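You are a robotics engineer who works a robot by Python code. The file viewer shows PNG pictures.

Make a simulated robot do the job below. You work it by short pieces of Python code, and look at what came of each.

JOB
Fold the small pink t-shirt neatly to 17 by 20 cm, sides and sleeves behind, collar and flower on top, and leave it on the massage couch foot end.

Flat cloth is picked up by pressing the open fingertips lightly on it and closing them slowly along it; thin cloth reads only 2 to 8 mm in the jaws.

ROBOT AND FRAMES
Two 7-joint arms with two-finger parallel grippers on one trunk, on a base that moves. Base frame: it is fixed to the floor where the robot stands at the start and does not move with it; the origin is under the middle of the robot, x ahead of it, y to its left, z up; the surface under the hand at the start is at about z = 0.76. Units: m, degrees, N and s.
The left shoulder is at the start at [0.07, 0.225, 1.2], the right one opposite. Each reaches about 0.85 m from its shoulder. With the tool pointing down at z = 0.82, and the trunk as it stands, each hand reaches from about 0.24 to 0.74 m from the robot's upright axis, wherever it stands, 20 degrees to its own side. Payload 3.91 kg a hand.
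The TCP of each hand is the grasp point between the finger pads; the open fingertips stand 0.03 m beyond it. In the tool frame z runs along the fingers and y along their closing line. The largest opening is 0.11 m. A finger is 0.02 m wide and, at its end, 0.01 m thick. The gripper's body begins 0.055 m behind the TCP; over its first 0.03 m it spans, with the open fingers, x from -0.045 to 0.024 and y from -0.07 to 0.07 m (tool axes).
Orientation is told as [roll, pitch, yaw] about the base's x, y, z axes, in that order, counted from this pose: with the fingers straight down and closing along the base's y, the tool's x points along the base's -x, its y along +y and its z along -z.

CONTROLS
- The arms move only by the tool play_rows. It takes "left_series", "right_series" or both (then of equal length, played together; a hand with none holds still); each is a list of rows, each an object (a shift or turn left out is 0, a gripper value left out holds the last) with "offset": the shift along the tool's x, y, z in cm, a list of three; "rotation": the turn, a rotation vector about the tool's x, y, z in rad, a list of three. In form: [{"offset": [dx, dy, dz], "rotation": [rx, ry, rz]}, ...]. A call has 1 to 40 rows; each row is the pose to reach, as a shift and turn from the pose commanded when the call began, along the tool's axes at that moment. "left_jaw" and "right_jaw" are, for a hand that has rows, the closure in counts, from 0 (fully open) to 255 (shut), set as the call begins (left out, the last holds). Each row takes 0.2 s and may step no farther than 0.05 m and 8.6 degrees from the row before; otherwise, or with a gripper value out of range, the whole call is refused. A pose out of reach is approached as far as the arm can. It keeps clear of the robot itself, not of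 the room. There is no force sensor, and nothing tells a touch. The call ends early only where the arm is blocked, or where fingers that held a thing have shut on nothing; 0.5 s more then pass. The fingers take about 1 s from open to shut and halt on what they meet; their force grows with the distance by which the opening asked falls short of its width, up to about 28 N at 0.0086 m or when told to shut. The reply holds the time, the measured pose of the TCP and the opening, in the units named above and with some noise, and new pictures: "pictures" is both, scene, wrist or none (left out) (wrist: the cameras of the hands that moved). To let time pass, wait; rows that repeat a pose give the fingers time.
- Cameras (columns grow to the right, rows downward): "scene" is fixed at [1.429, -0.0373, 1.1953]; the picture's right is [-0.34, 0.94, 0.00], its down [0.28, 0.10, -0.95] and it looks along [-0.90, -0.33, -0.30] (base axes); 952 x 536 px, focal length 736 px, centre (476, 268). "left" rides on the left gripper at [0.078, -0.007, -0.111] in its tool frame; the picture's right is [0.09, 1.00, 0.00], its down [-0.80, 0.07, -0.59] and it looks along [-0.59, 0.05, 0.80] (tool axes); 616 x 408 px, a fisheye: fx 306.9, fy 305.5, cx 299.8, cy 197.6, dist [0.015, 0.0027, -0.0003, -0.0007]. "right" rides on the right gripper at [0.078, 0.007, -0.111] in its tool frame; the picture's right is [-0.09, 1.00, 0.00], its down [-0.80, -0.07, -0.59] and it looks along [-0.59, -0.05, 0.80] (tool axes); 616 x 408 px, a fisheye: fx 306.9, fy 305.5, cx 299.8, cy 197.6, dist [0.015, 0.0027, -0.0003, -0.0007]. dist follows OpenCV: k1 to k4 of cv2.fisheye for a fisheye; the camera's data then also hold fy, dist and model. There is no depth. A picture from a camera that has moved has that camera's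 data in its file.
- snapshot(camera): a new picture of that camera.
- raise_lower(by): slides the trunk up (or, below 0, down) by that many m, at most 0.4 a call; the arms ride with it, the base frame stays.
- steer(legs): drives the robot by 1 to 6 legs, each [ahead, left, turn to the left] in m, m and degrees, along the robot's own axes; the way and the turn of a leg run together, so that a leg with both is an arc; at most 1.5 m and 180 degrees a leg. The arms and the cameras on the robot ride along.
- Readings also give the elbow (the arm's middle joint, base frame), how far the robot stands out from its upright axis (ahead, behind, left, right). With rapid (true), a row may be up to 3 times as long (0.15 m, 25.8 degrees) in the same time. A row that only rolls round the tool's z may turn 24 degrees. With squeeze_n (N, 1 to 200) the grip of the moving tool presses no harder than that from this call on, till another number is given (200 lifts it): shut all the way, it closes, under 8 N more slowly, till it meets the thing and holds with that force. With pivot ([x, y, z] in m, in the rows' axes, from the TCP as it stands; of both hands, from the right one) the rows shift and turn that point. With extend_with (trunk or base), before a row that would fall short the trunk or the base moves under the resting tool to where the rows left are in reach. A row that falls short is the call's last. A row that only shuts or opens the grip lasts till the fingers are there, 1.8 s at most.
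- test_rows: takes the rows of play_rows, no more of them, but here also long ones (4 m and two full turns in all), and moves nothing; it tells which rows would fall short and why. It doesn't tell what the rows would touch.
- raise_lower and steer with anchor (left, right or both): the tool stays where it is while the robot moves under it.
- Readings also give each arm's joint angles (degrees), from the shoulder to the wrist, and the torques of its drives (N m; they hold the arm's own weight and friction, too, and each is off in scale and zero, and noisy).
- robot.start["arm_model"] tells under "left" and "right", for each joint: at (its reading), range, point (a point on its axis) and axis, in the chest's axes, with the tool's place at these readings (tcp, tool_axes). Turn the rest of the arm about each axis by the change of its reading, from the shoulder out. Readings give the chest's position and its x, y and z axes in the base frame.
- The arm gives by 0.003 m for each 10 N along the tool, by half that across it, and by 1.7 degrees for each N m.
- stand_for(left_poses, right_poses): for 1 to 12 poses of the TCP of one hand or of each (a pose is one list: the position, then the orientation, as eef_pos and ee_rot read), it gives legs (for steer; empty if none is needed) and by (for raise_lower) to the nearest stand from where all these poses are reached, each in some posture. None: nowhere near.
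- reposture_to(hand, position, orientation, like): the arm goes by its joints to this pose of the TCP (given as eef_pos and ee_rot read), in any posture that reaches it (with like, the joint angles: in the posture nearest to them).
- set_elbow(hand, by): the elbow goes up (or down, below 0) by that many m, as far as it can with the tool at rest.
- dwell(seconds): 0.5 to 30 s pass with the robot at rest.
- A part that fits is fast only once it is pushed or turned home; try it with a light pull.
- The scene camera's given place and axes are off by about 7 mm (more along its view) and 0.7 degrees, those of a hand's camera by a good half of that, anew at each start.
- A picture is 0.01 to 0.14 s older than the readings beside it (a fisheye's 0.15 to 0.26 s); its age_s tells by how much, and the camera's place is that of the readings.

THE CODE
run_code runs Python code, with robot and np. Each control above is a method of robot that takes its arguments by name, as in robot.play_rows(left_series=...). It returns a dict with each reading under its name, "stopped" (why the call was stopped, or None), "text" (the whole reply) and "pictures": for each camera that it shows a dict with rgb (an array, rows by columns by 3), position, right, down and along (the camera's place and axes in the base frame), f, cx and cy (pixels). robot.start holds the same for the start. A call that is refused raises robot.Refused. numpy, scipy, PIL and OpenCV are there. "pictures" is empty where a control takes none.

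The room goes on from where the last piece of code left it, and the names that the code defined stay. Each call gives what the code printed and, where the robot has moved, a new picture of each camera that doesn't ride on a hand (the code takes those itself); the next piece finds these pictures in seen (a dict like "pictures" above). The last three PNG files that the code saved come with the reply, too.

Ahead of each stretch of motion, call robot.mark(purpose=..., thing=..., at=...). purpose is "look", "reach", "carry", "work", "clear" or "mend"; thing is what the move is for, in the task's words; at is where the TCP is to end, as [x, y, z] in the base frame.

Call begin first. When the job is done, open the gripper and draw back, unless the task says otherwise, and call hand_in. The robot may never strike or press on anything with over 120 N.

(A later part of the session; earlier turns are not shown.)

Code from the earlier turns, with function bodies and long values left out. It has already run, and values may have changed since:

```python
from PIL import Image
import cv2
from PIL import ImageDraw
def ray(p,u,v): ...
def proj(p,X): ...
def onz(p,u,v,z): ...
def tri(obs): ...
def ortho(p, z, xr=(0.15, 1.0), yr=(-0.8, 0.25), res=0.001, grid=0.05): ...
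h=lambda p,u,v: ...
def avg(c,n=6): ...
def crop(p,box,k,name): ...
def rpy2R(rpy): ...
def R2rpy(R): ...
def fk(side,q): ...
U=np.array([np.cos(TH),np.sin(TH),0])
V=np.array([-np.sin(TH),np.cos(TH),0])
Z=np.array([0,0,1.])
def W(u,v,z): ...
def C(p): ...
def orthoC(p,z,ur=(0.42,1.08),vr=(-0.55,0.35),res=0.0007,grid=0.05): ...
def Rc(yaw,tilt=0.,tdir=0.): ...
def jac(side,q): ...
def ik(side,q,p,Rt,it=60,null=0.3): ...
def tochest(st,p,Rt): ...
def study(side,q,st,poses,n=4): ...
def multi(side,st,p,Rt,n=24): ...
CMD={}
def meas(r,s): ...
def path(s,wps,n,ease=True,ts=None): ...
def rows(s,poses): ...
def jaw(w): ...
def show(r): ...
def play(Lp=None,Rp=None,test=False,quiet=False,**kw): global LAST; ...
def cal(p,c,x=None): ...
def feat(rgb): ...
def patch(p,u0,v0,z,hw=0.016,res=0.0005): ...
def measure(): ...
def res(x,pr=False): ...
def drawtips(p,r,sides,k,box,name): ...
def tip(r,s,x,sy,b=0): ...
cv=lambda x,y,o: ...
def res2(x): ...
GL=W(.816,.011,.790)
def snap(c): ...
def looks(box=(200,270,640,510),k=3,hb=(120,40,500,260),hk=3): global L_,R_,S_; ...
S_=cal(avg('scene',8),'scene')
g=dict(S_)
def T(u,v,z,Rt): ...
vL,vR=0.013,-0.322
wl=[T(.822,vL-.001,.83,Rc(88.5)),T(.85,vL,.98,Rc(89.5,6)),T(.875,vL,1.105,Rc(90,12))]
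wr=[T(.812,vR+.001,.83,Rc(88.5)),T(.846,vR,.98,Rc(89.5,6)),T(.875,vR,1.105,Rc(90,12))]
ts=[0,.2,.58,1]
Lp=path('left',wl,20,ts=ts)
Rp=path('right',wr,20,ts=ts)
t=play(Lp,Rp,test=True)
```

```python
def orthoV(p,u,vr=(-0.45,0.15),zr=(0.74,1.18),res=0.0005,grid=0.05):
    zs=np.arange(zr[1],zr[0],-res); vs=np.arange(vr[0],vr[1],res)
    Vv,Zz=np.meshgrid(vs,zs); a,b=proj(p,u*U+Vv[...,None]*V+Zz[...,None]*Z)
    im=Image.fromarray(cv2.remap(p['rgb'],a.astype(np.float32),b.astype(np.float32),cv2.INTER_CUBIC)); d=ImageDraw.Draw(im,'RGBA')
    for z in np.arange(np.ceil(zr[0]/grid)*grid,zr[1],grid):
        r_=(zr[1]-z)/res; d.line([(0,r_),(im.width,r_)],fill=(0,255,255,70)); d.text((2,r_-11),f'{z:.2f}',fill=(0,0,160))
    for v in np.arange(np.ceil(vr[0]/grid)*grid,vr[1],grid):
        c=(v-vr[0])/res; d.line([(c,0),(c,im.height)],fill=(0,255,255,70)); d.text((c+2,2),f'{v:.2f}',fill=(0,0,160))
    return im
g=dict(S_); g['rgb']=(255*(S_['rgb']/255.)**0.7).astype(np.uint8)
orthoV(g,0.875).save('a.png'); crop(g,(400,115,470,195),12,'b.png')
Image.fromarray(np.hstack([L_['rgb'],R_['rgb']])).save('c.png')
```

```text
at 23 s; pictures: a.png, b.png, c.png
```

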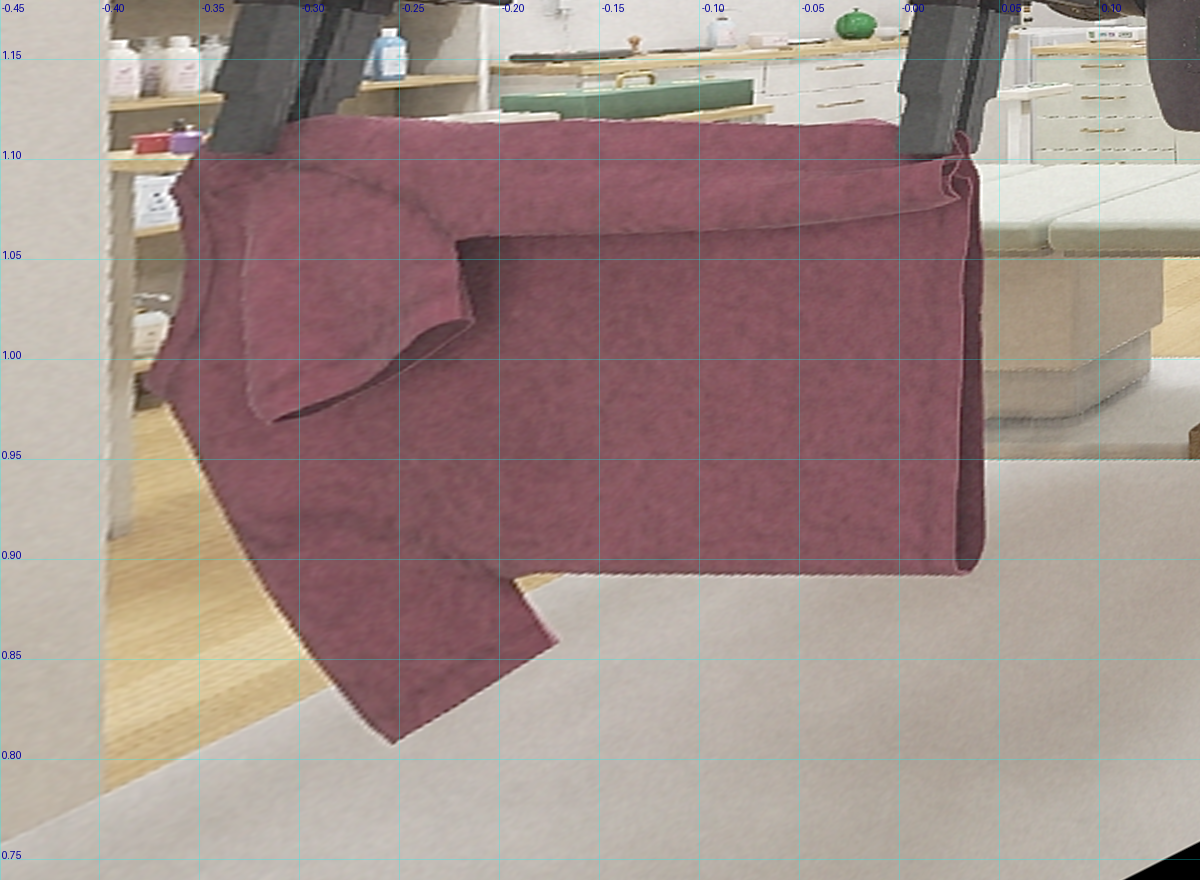

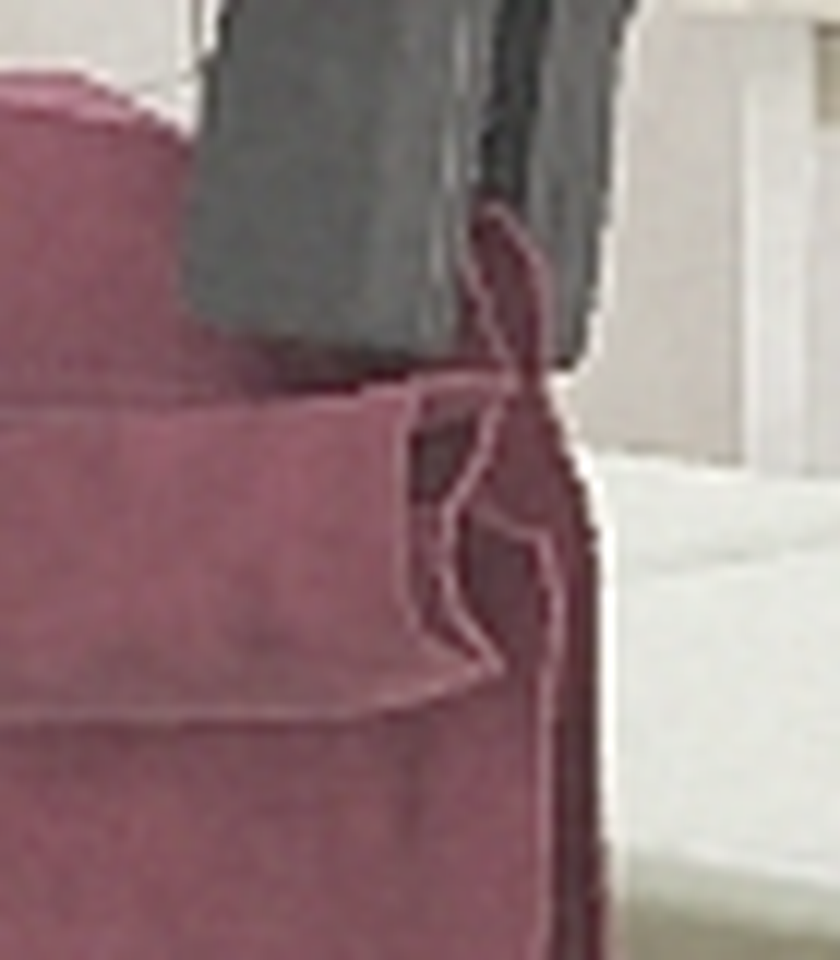

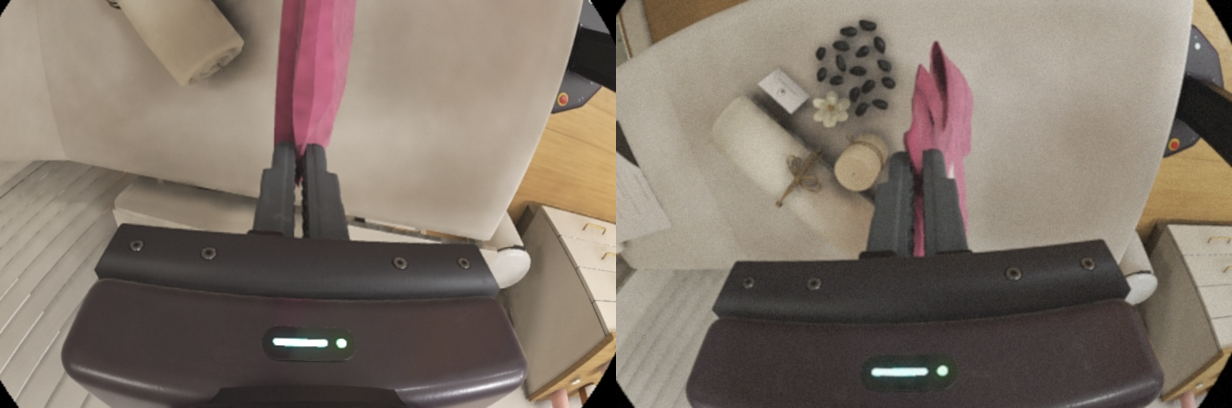

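```python
prof=[(.866,1.057,14),(.825,1.022,18),(.755,.962,25),(.665,.872,35),(.595,.797,43),(.570,.778,45)]
wl=[T(u,vL,z,Rc(90,t_)) for u,z,t_ in prof]; wr=[T(u,vR,z,Rc(90,t_)) for u,z,t_ in prof]
Lp=path('left',wl,26); Rp=path('right',wr,26)
t=play(Lp,Rp,test=True); assert 'every row' in t['text']
robot.mark(purpose='work',thing='small pink t-shirt',at=[float(x) for x in Lp[-1][0]])
r=play(Lp,Rp)
looks(box=(220,230,660,480),k=3)
orthoC(S_,0.765,ur=(0.45,1.0),vr=(-0.45,0.15),res=0.0005).save('c.png')
```

```text
left hand would fall short: row 25, 26 (row 25: joint 3, 7 at its end (1 is at the shoulder); short by 0.011 m and 1.0 degrees; another posture of the arm reaches the last pose; with extend_with the robot looks for a place from which the rows are in reach)
Traceback (most recent call last):
  File "code18", line 5, in <module>
    t=play(Lp,Rp,test=True); assert 'every row' in t['text']
                                    ^^^^^^^^^^^^^^^^^^^^^^^^
AssertionError
at 23 s; pictures: scene
```

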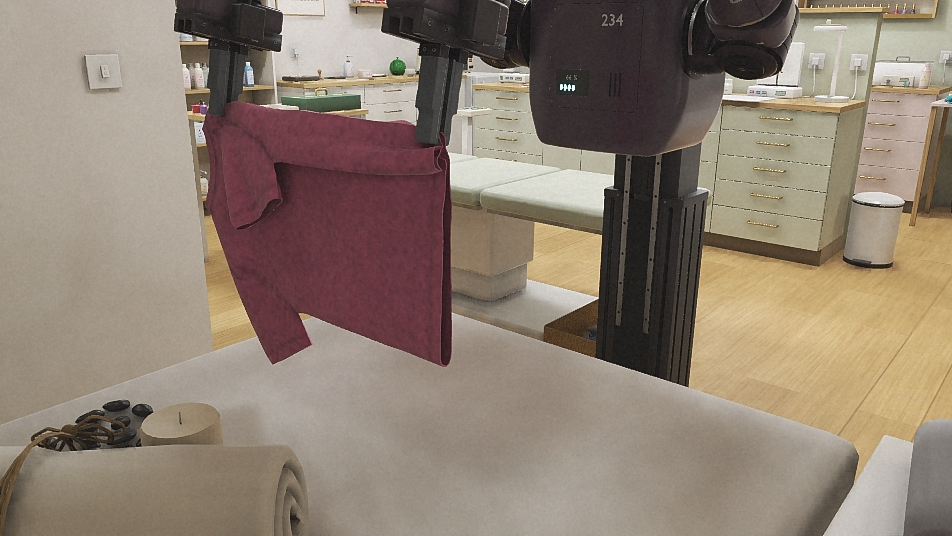

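```python
def laypath(tmax,uend,n=26,lead=0):
    prof=[(.866,1.057,14),(.825,1.022,18),(.755,.962,.55*tmax),(.665,.872,.78*tmax),(uend+.025,.797,.96*tmax),(uend,.777,tmax)]
    if lead: prof=[(u,z,t_+(tmax-t_)*lead*(i>0)) for i,(u,z,t_) in enumerate(prof)]
    return path('left',[T(u,vL,z,Rc(90,t_)) for u,z,t_ in prof],n),path('right',[T(u,vR,z,Rc(90,t_)) for u,z,t_ in prof],n)
for tm,ue,ld in[(42,.575,0),(40,.575,0),(37,.572,0),(35,.57,0),(45,.575,1),(40,.572,1)]:
    print(tm,ue,ld,end=' '); play(*laypath(tm,ue,lead=ld),test=True)
```

```text
42 0.575 0 every row is in reach
40 0.575 0 every row is in reach
37 0.572 0 every row is in reach
35 0.57 0 every row is in reach
45 0.575 1 left hand would fall short: row 25, 26 (row 25: joint 3, 7 at its end (1 is at the shoulder); short by 0.015 m and 0.0 degrees; another posture of the arm reaches the last pose; with extend_with the robot looks for a place from which the rows are in reach)
40 0.572 1 every row is in reach
at 23 s; pictures: scene
```

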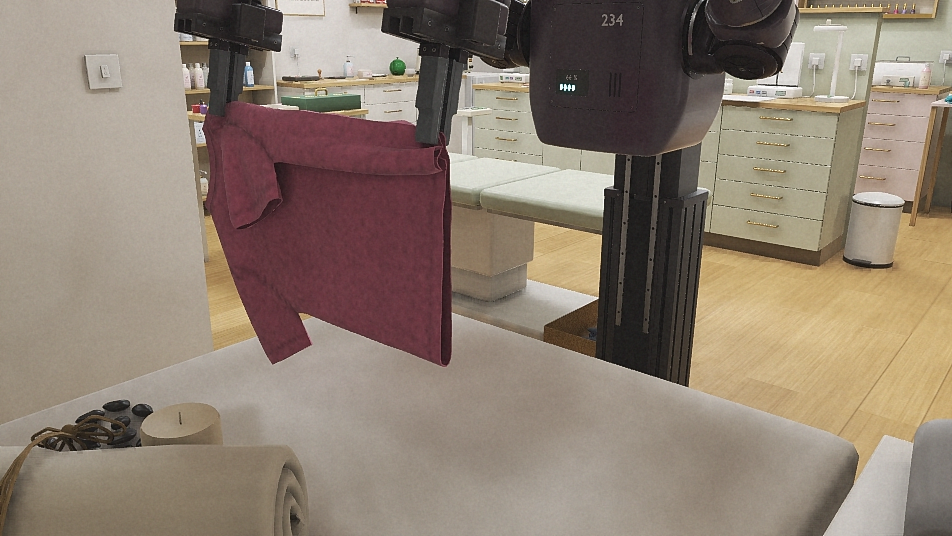

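```python
Lp,Rp=laypath(38,.574)
t=play(Lp,Rp,test=True); assert 'every row' in t['text']
robot.mark(purpose='work',thing='small pink t-shirt',at=[float(x) for x in Lp[-1][0]])
r=play(Lp,Rp)
looks(box=(220,230,660,480),k=3)
orthoC(S_,0.765,ur=(0.45,1.0),vr=(-0.45,0.15),res=0.0005).save('c.png')
```

```text
every row is in reach
t 29.6 stopped None
left uvz [0.5548 0.0135 0.8012] d_cmd mm [-0.7  0.5  0.6] rot err [0.1 0.2 0.1] w 0.0041 
   q [88.3, 51.1, -140.6, 132.4, -14.9, -65.7, -136.7] tau [10.8, 0.92, 3.99, 2.95, 0.48, -0.39, 0.03]
right uvz [ 0.5556 -0.3221  0.8005] d_cmd mm [ 0.1 -0.1 -0.1] rot err [-0.   0.  -0.2] w 0.0044 
   q [87.4, 47.1, -137.4, 131.2, -23.1, -66.2, 51.6] tau [10.57, 0.76, 4.72, 3.44, 0.43, -0.49, 0.01]
["left joints allow a turn about the tool's z of: [50.0, -360.0]", "right joints allow a turn about the tool's z of: [280.0, -250.0]"]
at 30 s; pictures: scene, a.png, b.png, c.png
```

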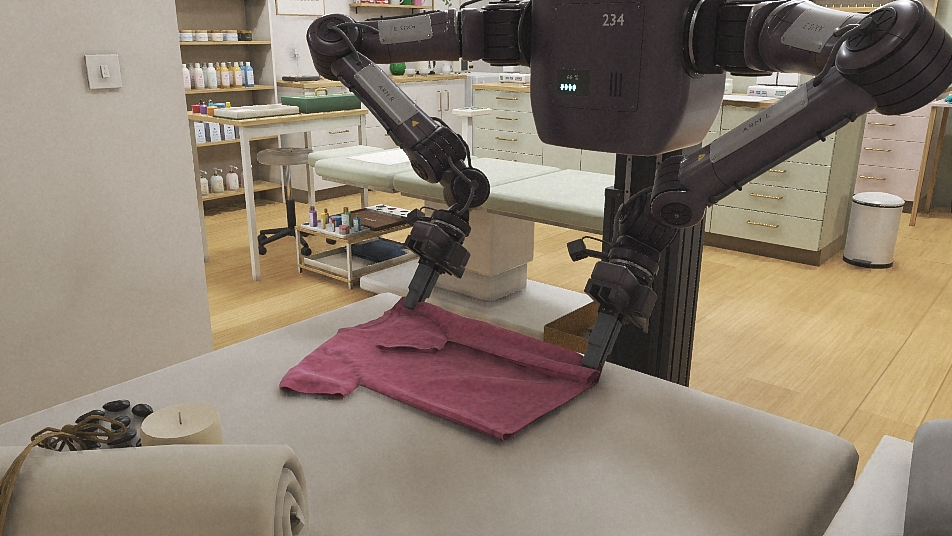

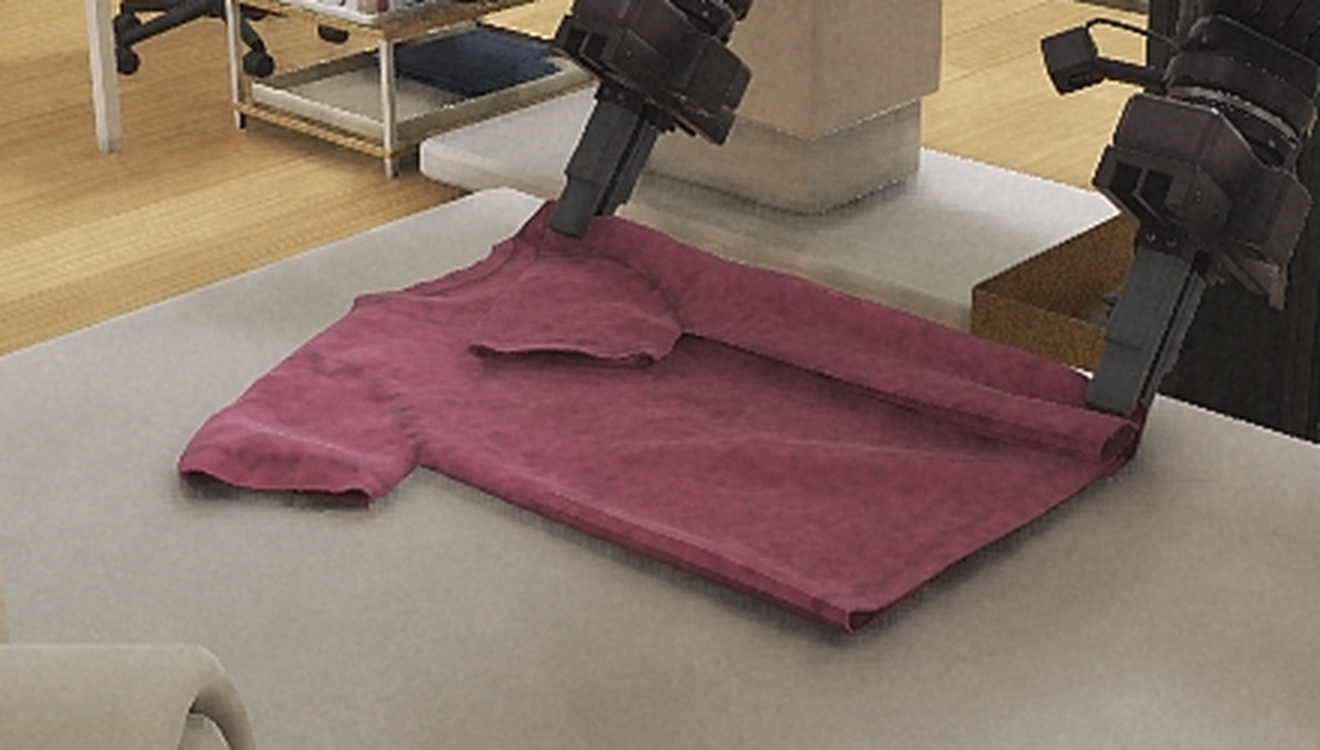

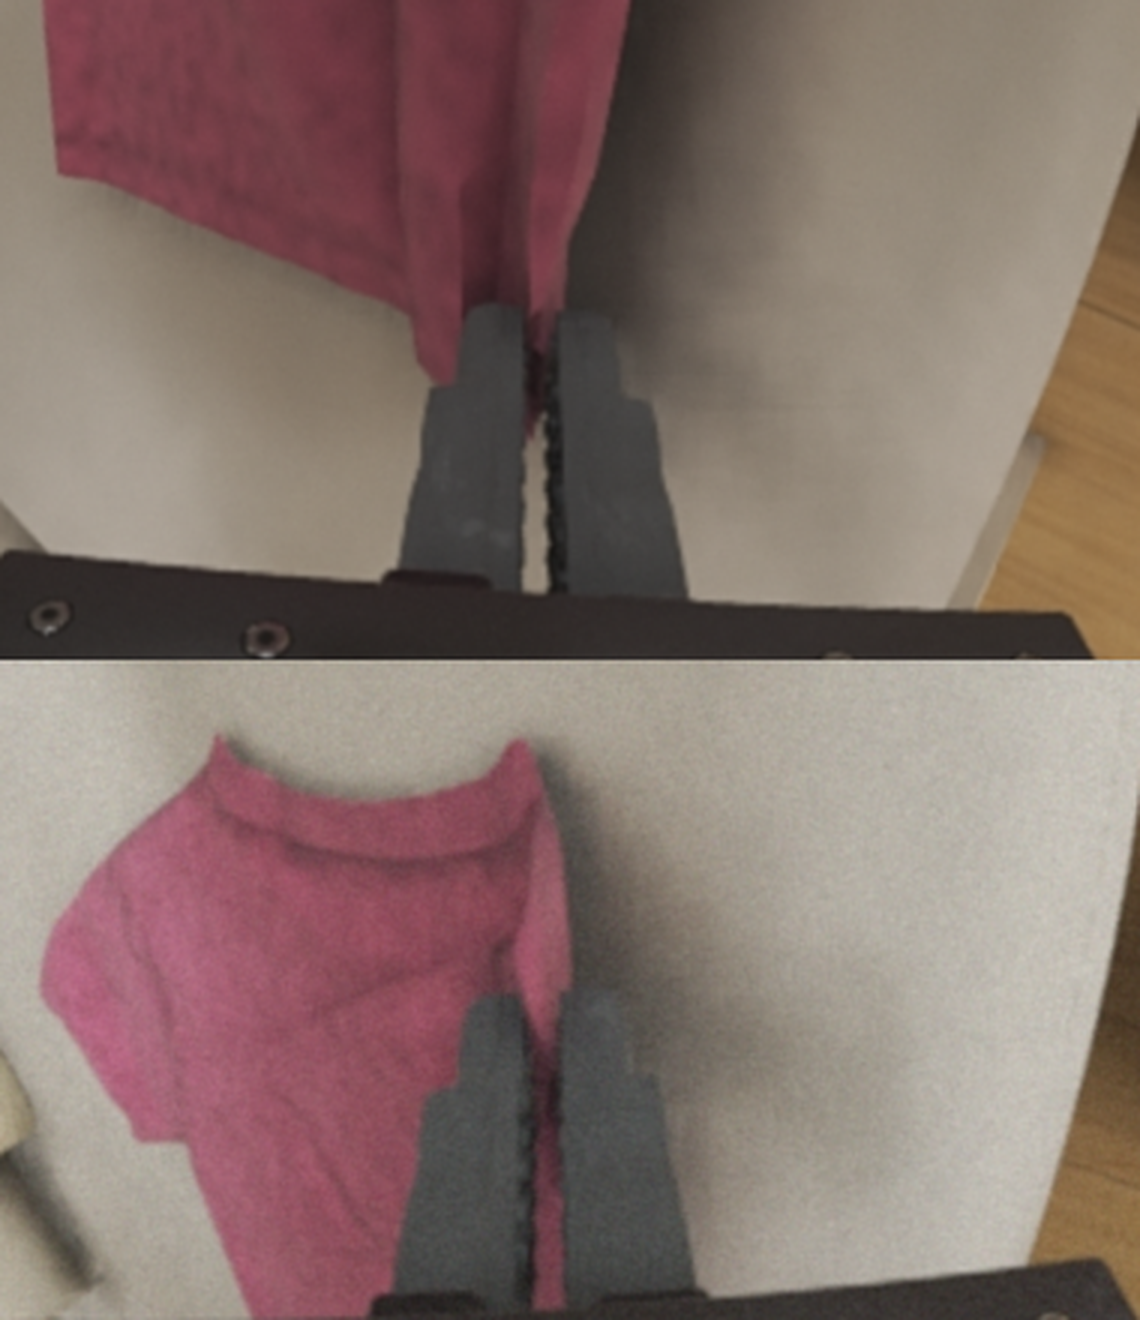

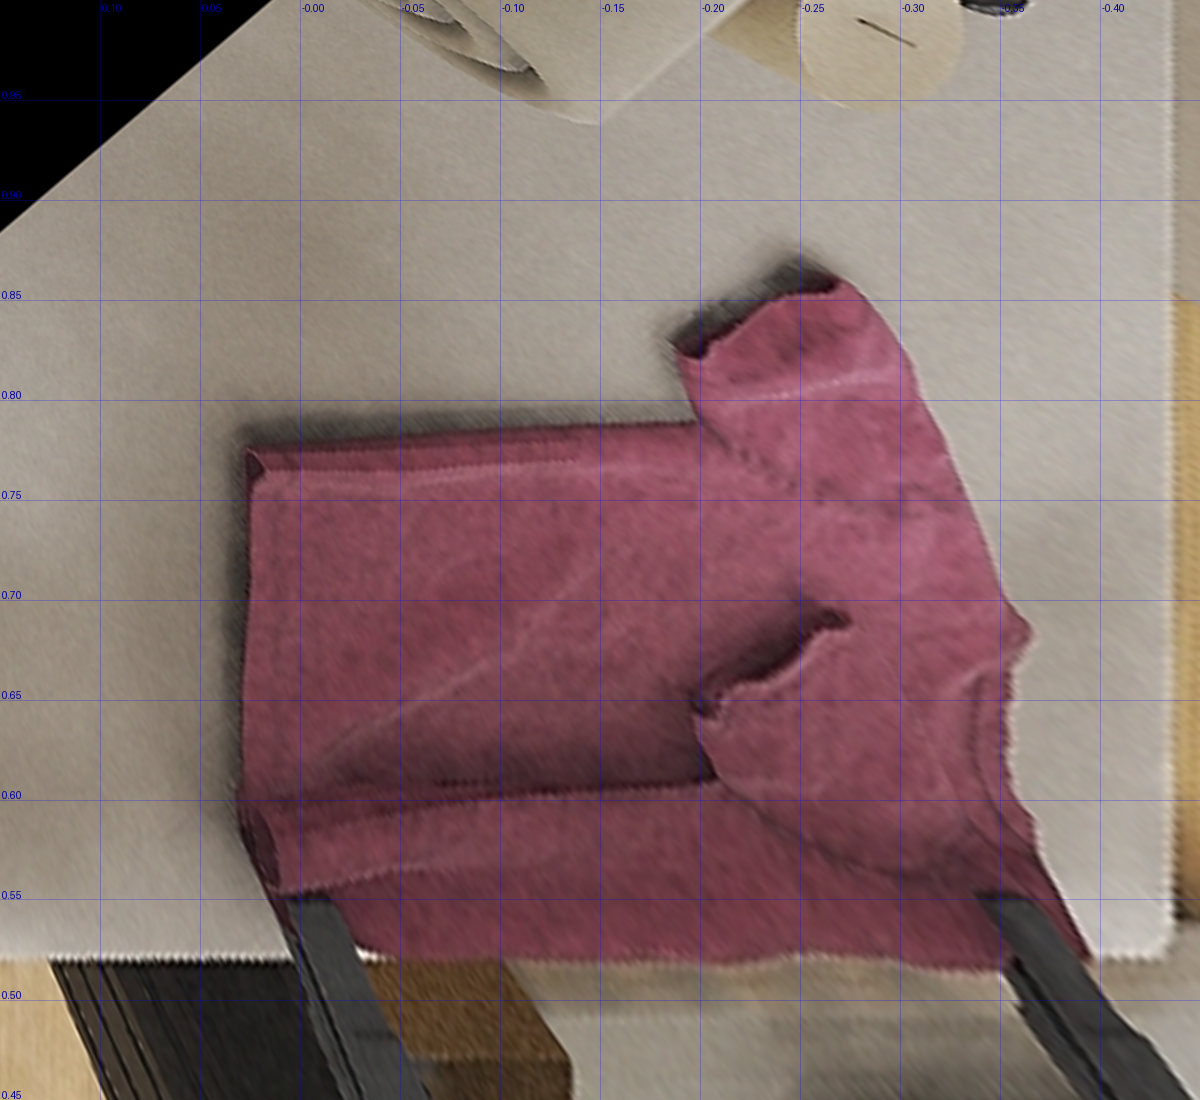

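```python
wl=[T(.560,vL,.800,Rc(90,35)),T(.572,vL,.845,Rc(90,24)),T(.66,vL,.90,Rc(90,8))]
wr=[T(.560,vR,.800,Rc(90,35)),T(.572,vR,.845,Rc(90,24)),T(.68,-.30,.90,Rc(90,8))]
ts=[0,.3,.58,1]
Lp=path('left',wl,12,ts=ts); Rp=path('right',wr,12,ts=ts)
t=play(Lp,Rp,test=True); assert 'every row' in t['text']
robot.mark(purpose='clear',thing='small pink t-shirt',at=[float(x) for x in Lp[-1][0]])
r=play([CMD['left']],[CMD['right']],left_jaw=jaw(.026),right_jaw=jaw(.026))
if r['left_gripper_width']>0.018 and r['right_gripper_width']>0.018:
    r=play(Lp,Rp)
looks(box=(220,230,660,480),k=3,hb=(60,0,560,260),hk=2)
orthoC(S_,0.765,ur=(0.45,1.0),vr=(-0.45,0.15),res=0.0005).save('c.png')
```

```text
every row is in reach
t 34.9 stopped None
left uvz [0.5551 0.0141 0.8007] d_cmd mm [-0.4  1.1  0.1] rot err [0.1 0.3 0.2] w 0.0258 
   q [88.3, 51.2, -140.7, 132.3, -14.9, -65.5, -136.7] tau [10.51, -0.04, 3.8, 3.61, 0.6, -0.36, -0.02]
right uvz [ 0.5558 -0.3225  0.801 ] d_cmd mm [ 0.3 -0.5  0.4] rot err [ 0.   0.1 -0.2] w 0.0255 
   q [87.4, 47.3, -137.2, 131.3, -23.3, -66.0, 51.6] tau [10.78, 0.06, 4.86, 3.82, 0.54, -0.45, 0.01]
["left joints allow a turn about the tool's z of: [50.0, -360.0]", "right joints allow a turn about the tool's z of: [280.0, -250.0]"]
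t 37.7 stopped None
left uvz [0.6546 0.0144 0.9298] d_cmd mm [-1.2  1.4  0.1] rot err [-0.4  0.1 -0. ] w 0.0258 
   q [107.1, 44.5, -112.1, 113.4, -72.7, -0.4, -111.9] tau [15.12, -0.38, 7.5, -0.99, 0.14, -0.06, 0.03]
right uvz [ 0.6762 -0.2997  0.9294] d_cmd mm [ 0.3  0.3 -0.3] rot err [-0.2  0.1  0.1] w 0.0255 
   q [106.0, 35.5, -111.3, 106.2, -72.2, 1.3, 69.2] tau [16.93, -0.18, 7.95, -1.24, 0.13, -0.22, 0.07]
["left joints allow a turn about the tool's z of: [60.0, -280.0]", "right joints allow a turn about the tool's z of: [100.0, -250.0]"]
at 38 s; pictures: scene, a.png, b.png, c.png
```

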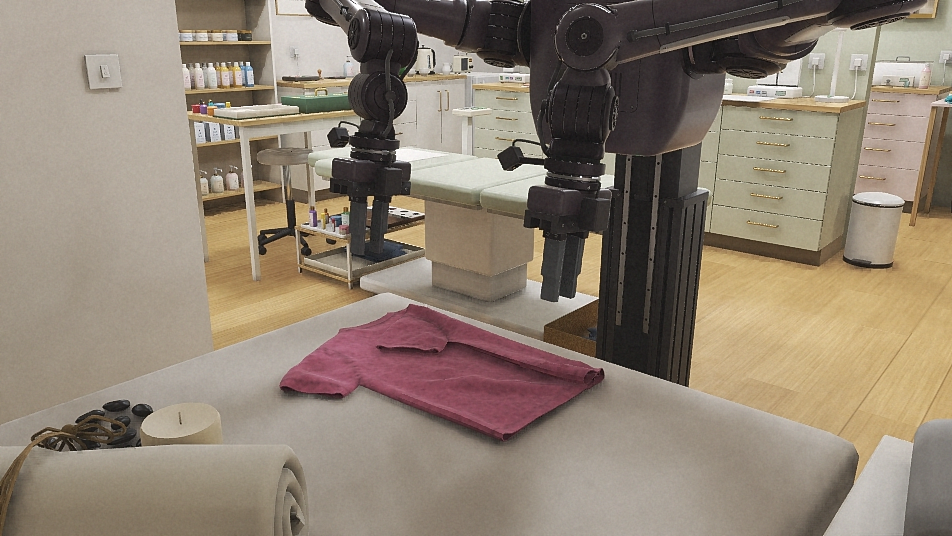

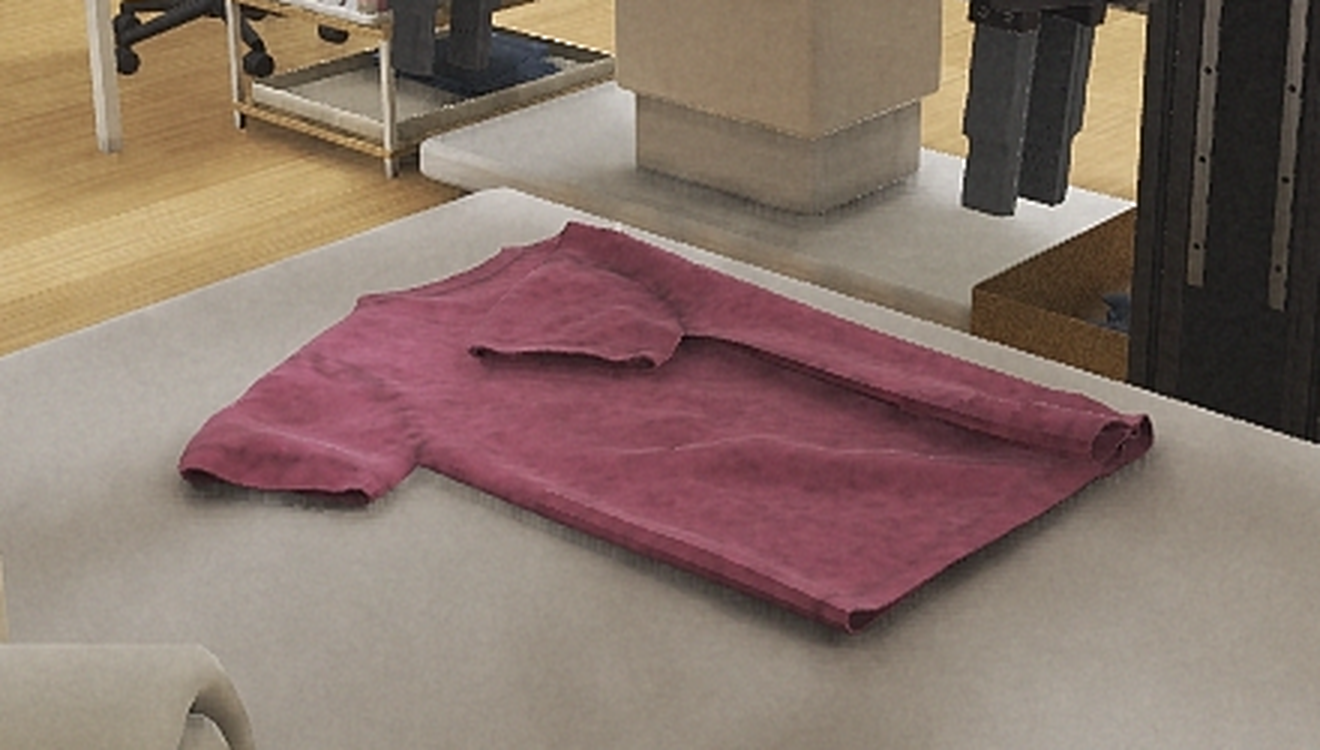

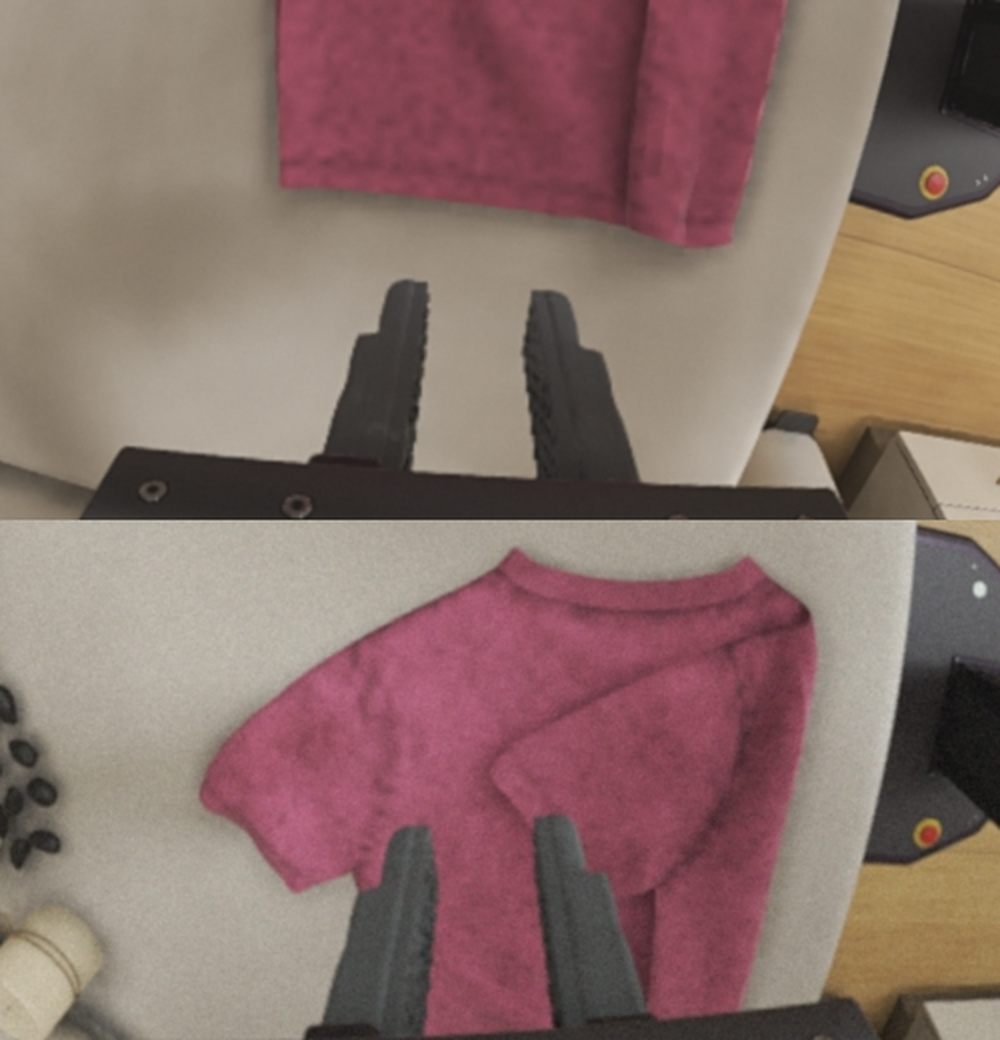

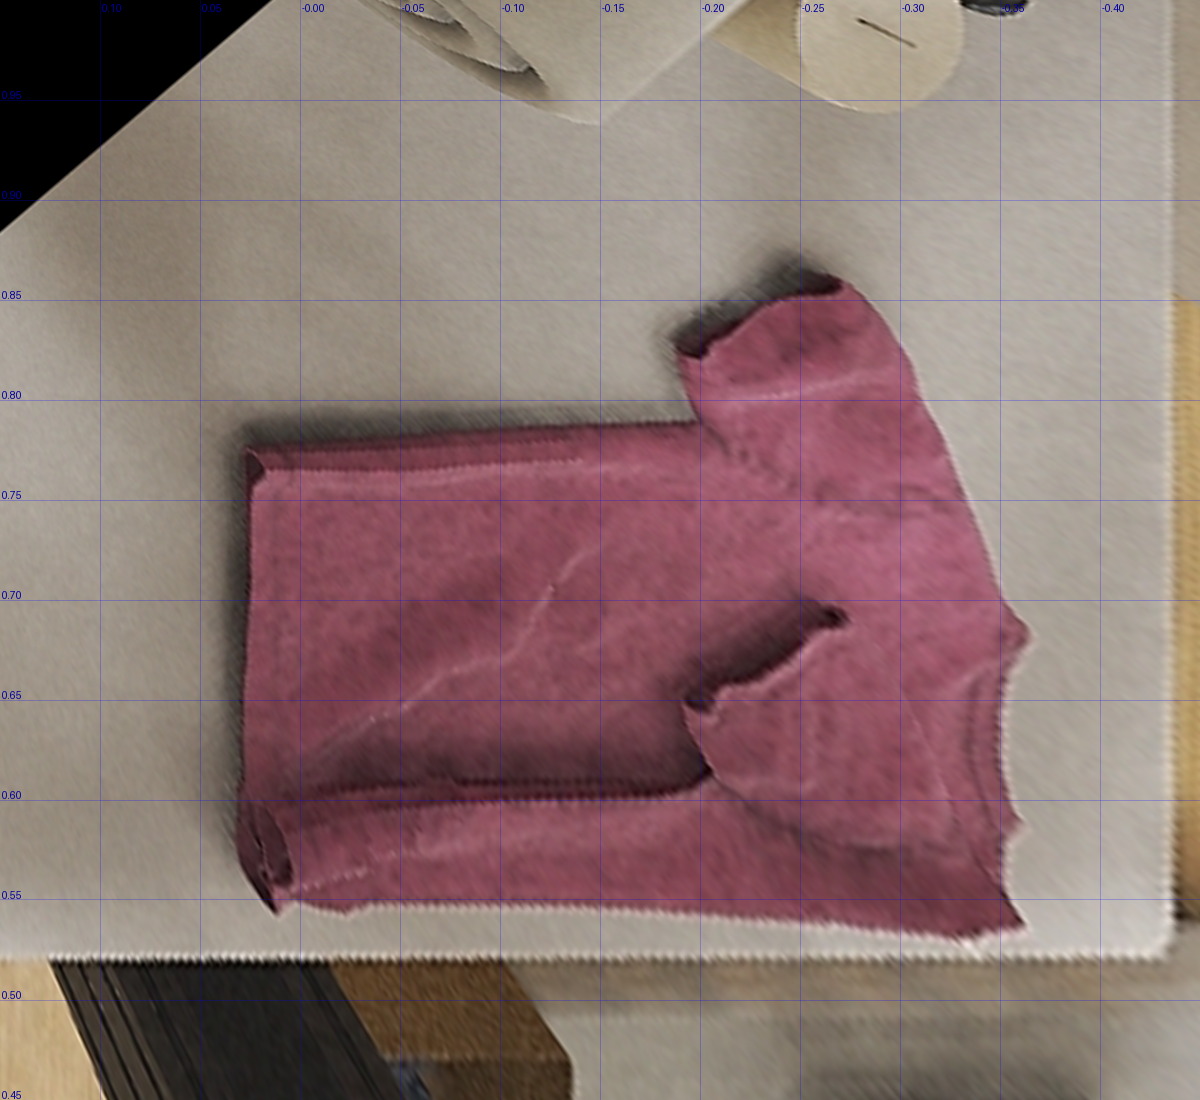

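```python
orthoC(L_,0.767,ur=(0.5,0.9),vr=(-0.15,0.1),res=0.0004,grid=0.025).save('a.png')
orthoC(R_,0.767,ur=(0.5,0.92),vr=(-0.42,-0.05),res=0.0004,grid=0.025).save('b.png')
g=dict(S_); g['rgb']=(255*(S_['rgb']/255.)**0.7).astype(np.uint8)
crop(g,(480,350,620,450),9,'c.png')
```

```text
at 38 s; pictures: a.png, b.png, c.png
```

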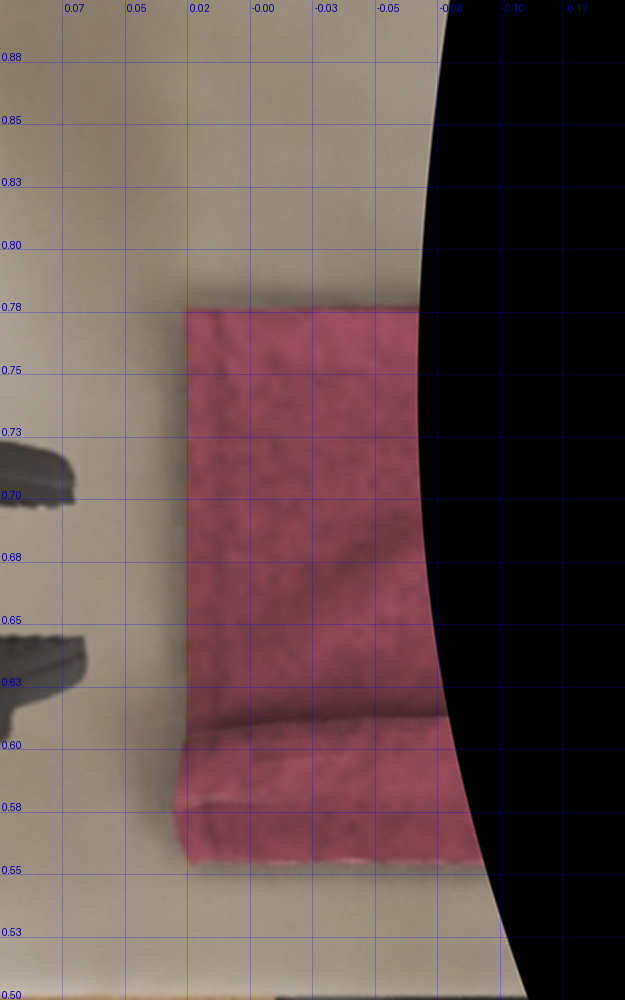

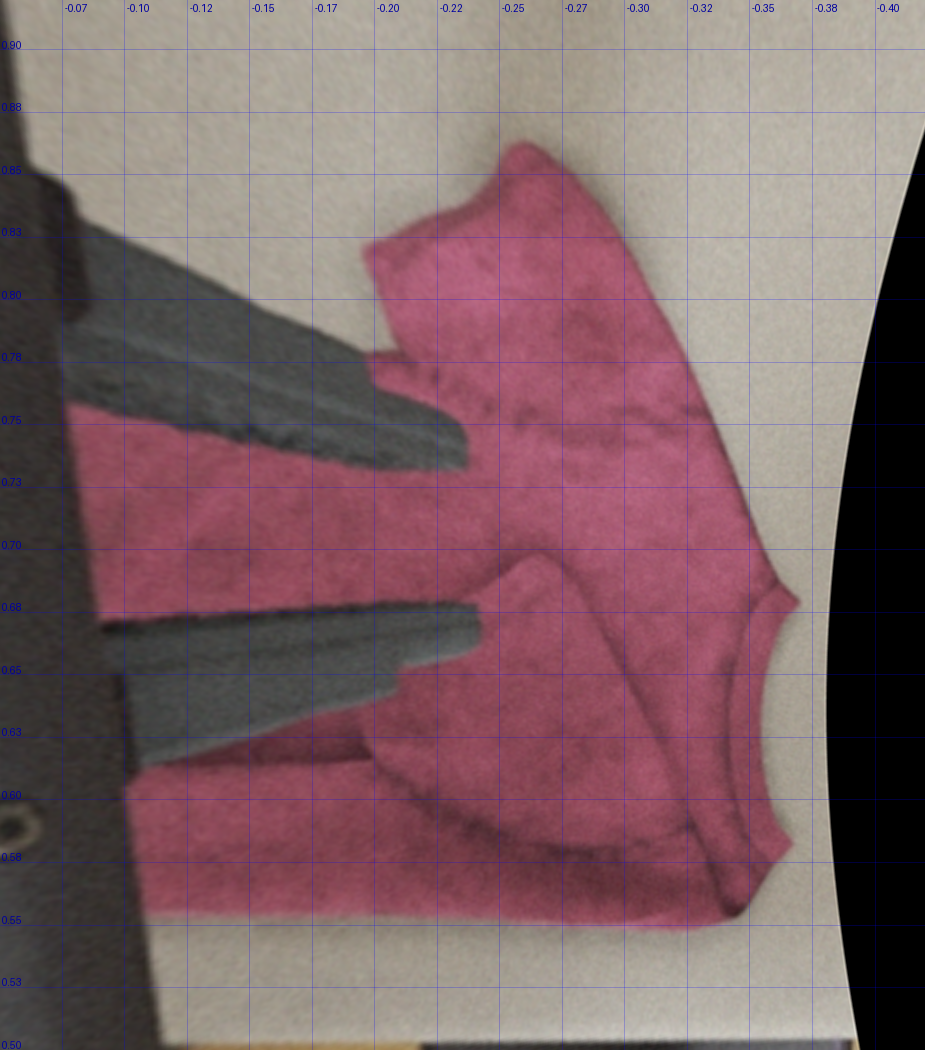

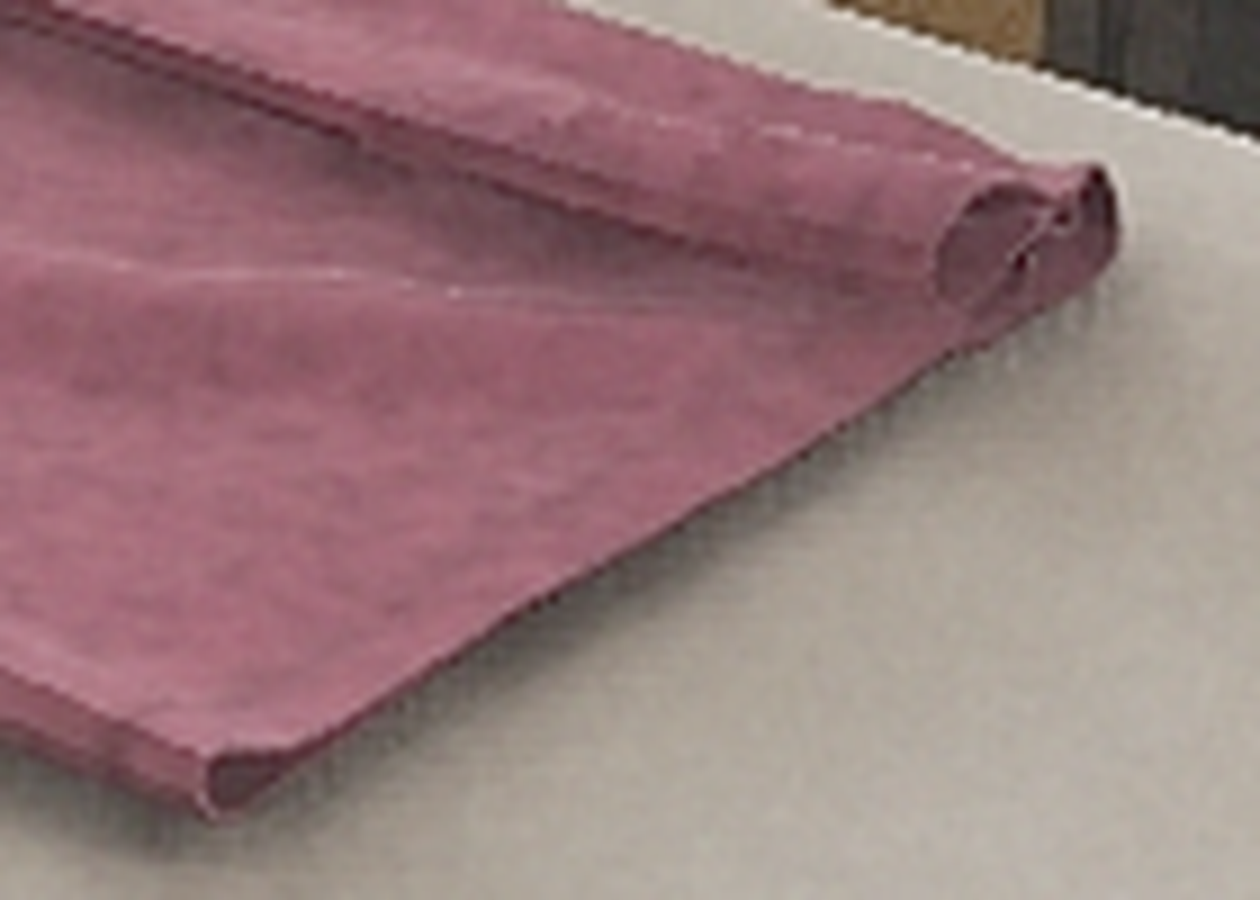

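```python
gl=T(.7665,.005,.7595,Rc(90)); gr=T(.842,-.267,.760,Rc(90))
Lp=path('left',[T(.752,.006,.83,Rc(90,1)),T(.7665,.005,.775,Rc(90)),gl],12,ts=[0,.48,.8,1])
Rp=path('right',[T(.822,-.271,.835,Rc(90,1)),T(.842,-.267,.777,Rc(90)),gr],12,ts=[0,.48,.8,1])
t=play(Lp,Rp,test=True); assert 'every row' in t['text']
robot.mark(purpose='reach',thing='side and sleeve of the t-shirt',at=[float(x) for x in gl[0]])
r=play(Lp,Rp,left_jaw=jaw(.034),right_jaw=jaw(.035))
looks(box=(220,250,660,480),k=3)
```

```text
right hand would fall short: row 11, 12 (row 11: joint 3 at its end (1 is at the shoulder); short by 0.006 m and 0.0 degrees; another posture of the arm reaches the last pose; with extend_with the robot looks for a place from which the rows are in reach)
Traceback (most recent call last):
  File "code23", line 5, in <module>
    t=play(Lp,Rp,test=True); assert 'every row' in t['text']
                                    ^^^^^^^^^^^^^^^^^^^^^^^^
AssertionError
at 38 s; pictures: scene
```

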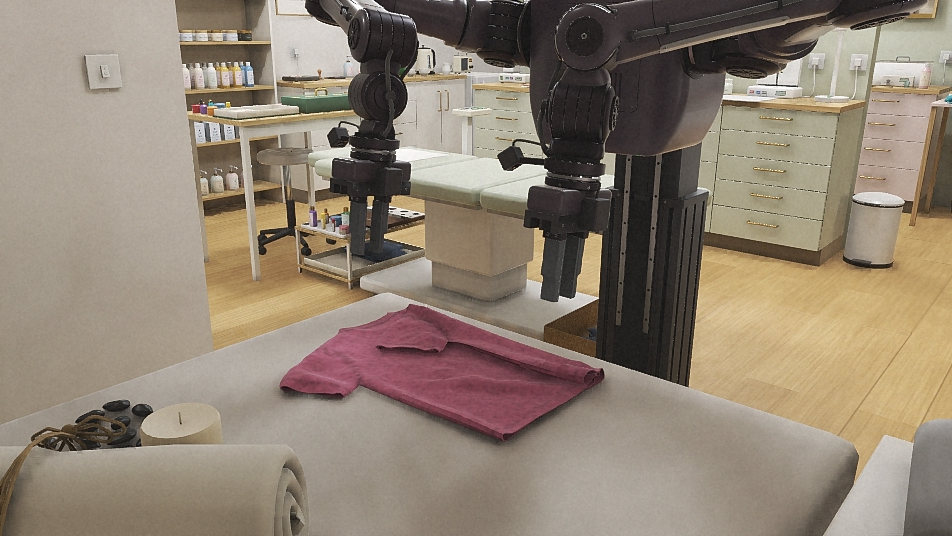

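```python
robot.mark(purpose='reach',thing='side and sleeve of the t-shirt',at=[float(x) for x in gl[0]])
r=robot.raise_lower(by=-0.06); LAST=r
dz=r['chest position'][2]-1.1996; print(dz)
for s in('left','right'): CMD[s]=(CMD[s][0]+Z*(-0.06),CMD[s][1])
show(r)
Lp=path('left',[T(.752,.006,.812,Rc(90,1)),T(.7665,.005,.775,Rc(90)),gl],11,ts=[0,.48,.8,1])
Rp=path('right',[T(.822,-.271,.815,Rc(90,1)),T(.842,-.267,.777,Rc(90)),gr],11,ts=[0,.48,.8,1])
t=play(Lp,Rp,test=True); assert 'every row' in t['text'] and abs(dz+.06)<.002
r=play(Lp,Rp,left_jaw=jaw(.034),right_jaw=jaw(.035))
looks(box=(220,250,660,480),k=3)
```

```text
-0.05909999999999993
t 39.0 stopped None
left uvz [0.6541 0.0147 0.8703] d_cmd mm [-1.7  1.7  0.6] rot err [-0.4 -0.   0.1] w 0.0258 
   q [107.1, 44.5, -112.1, 113.4, -72.6, -0.5, -111.9] tau [15.12, -0.56, 6.82, -1.37, 0.15, -0.18, 0.03]
right uvz [ 0.6755 -0.2999  0.8698] d_cmd mm [-0.3  0.1  0.1] rot err [0.2 0.2 0. ] w 0.0255 
   q [105.9, 35.6, -111.4, 106.0, -72.0, 1.7, 69.0] tau [16.21, -0.85, 7.94, -1.75, 0.13, -0.06, 0.0]
every row is in reach
t 41.5 stopped None
left uvz [0.7654 0.0065 0.7925] d_cmd mm [-1.1  1.5  3. ] rot err [-0.3 -0.1  0.2] w 0.0337 
   q [95.3, 24.0, -116.4, 71.4, -67.9, 11.9, -130.7] tau [17.0, -0.5, 4.56, -1.55, -0.16, 0.26, -0.07]
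right uvz [ 0.845  -0.2655  0.7924] d_cmd mm [3.  1.5 2.4] rot err [ 0.2 -0.2 -0. ] w 0.0354 
   q [87.2, -8.5, -132.9, 20.4, -68.6, 37.9, 37.2] tau [19.91, -0.57, 1.02, -4.2, -0.17, 0.01, -0.03]
["left joints allow a turn about the tool's z of: [60.0, -310.0]", "right joints allow a turn about the tool's z of: [140.0, -230.0]"]
at 42 s; pictures: scene, a.png, b.png
```

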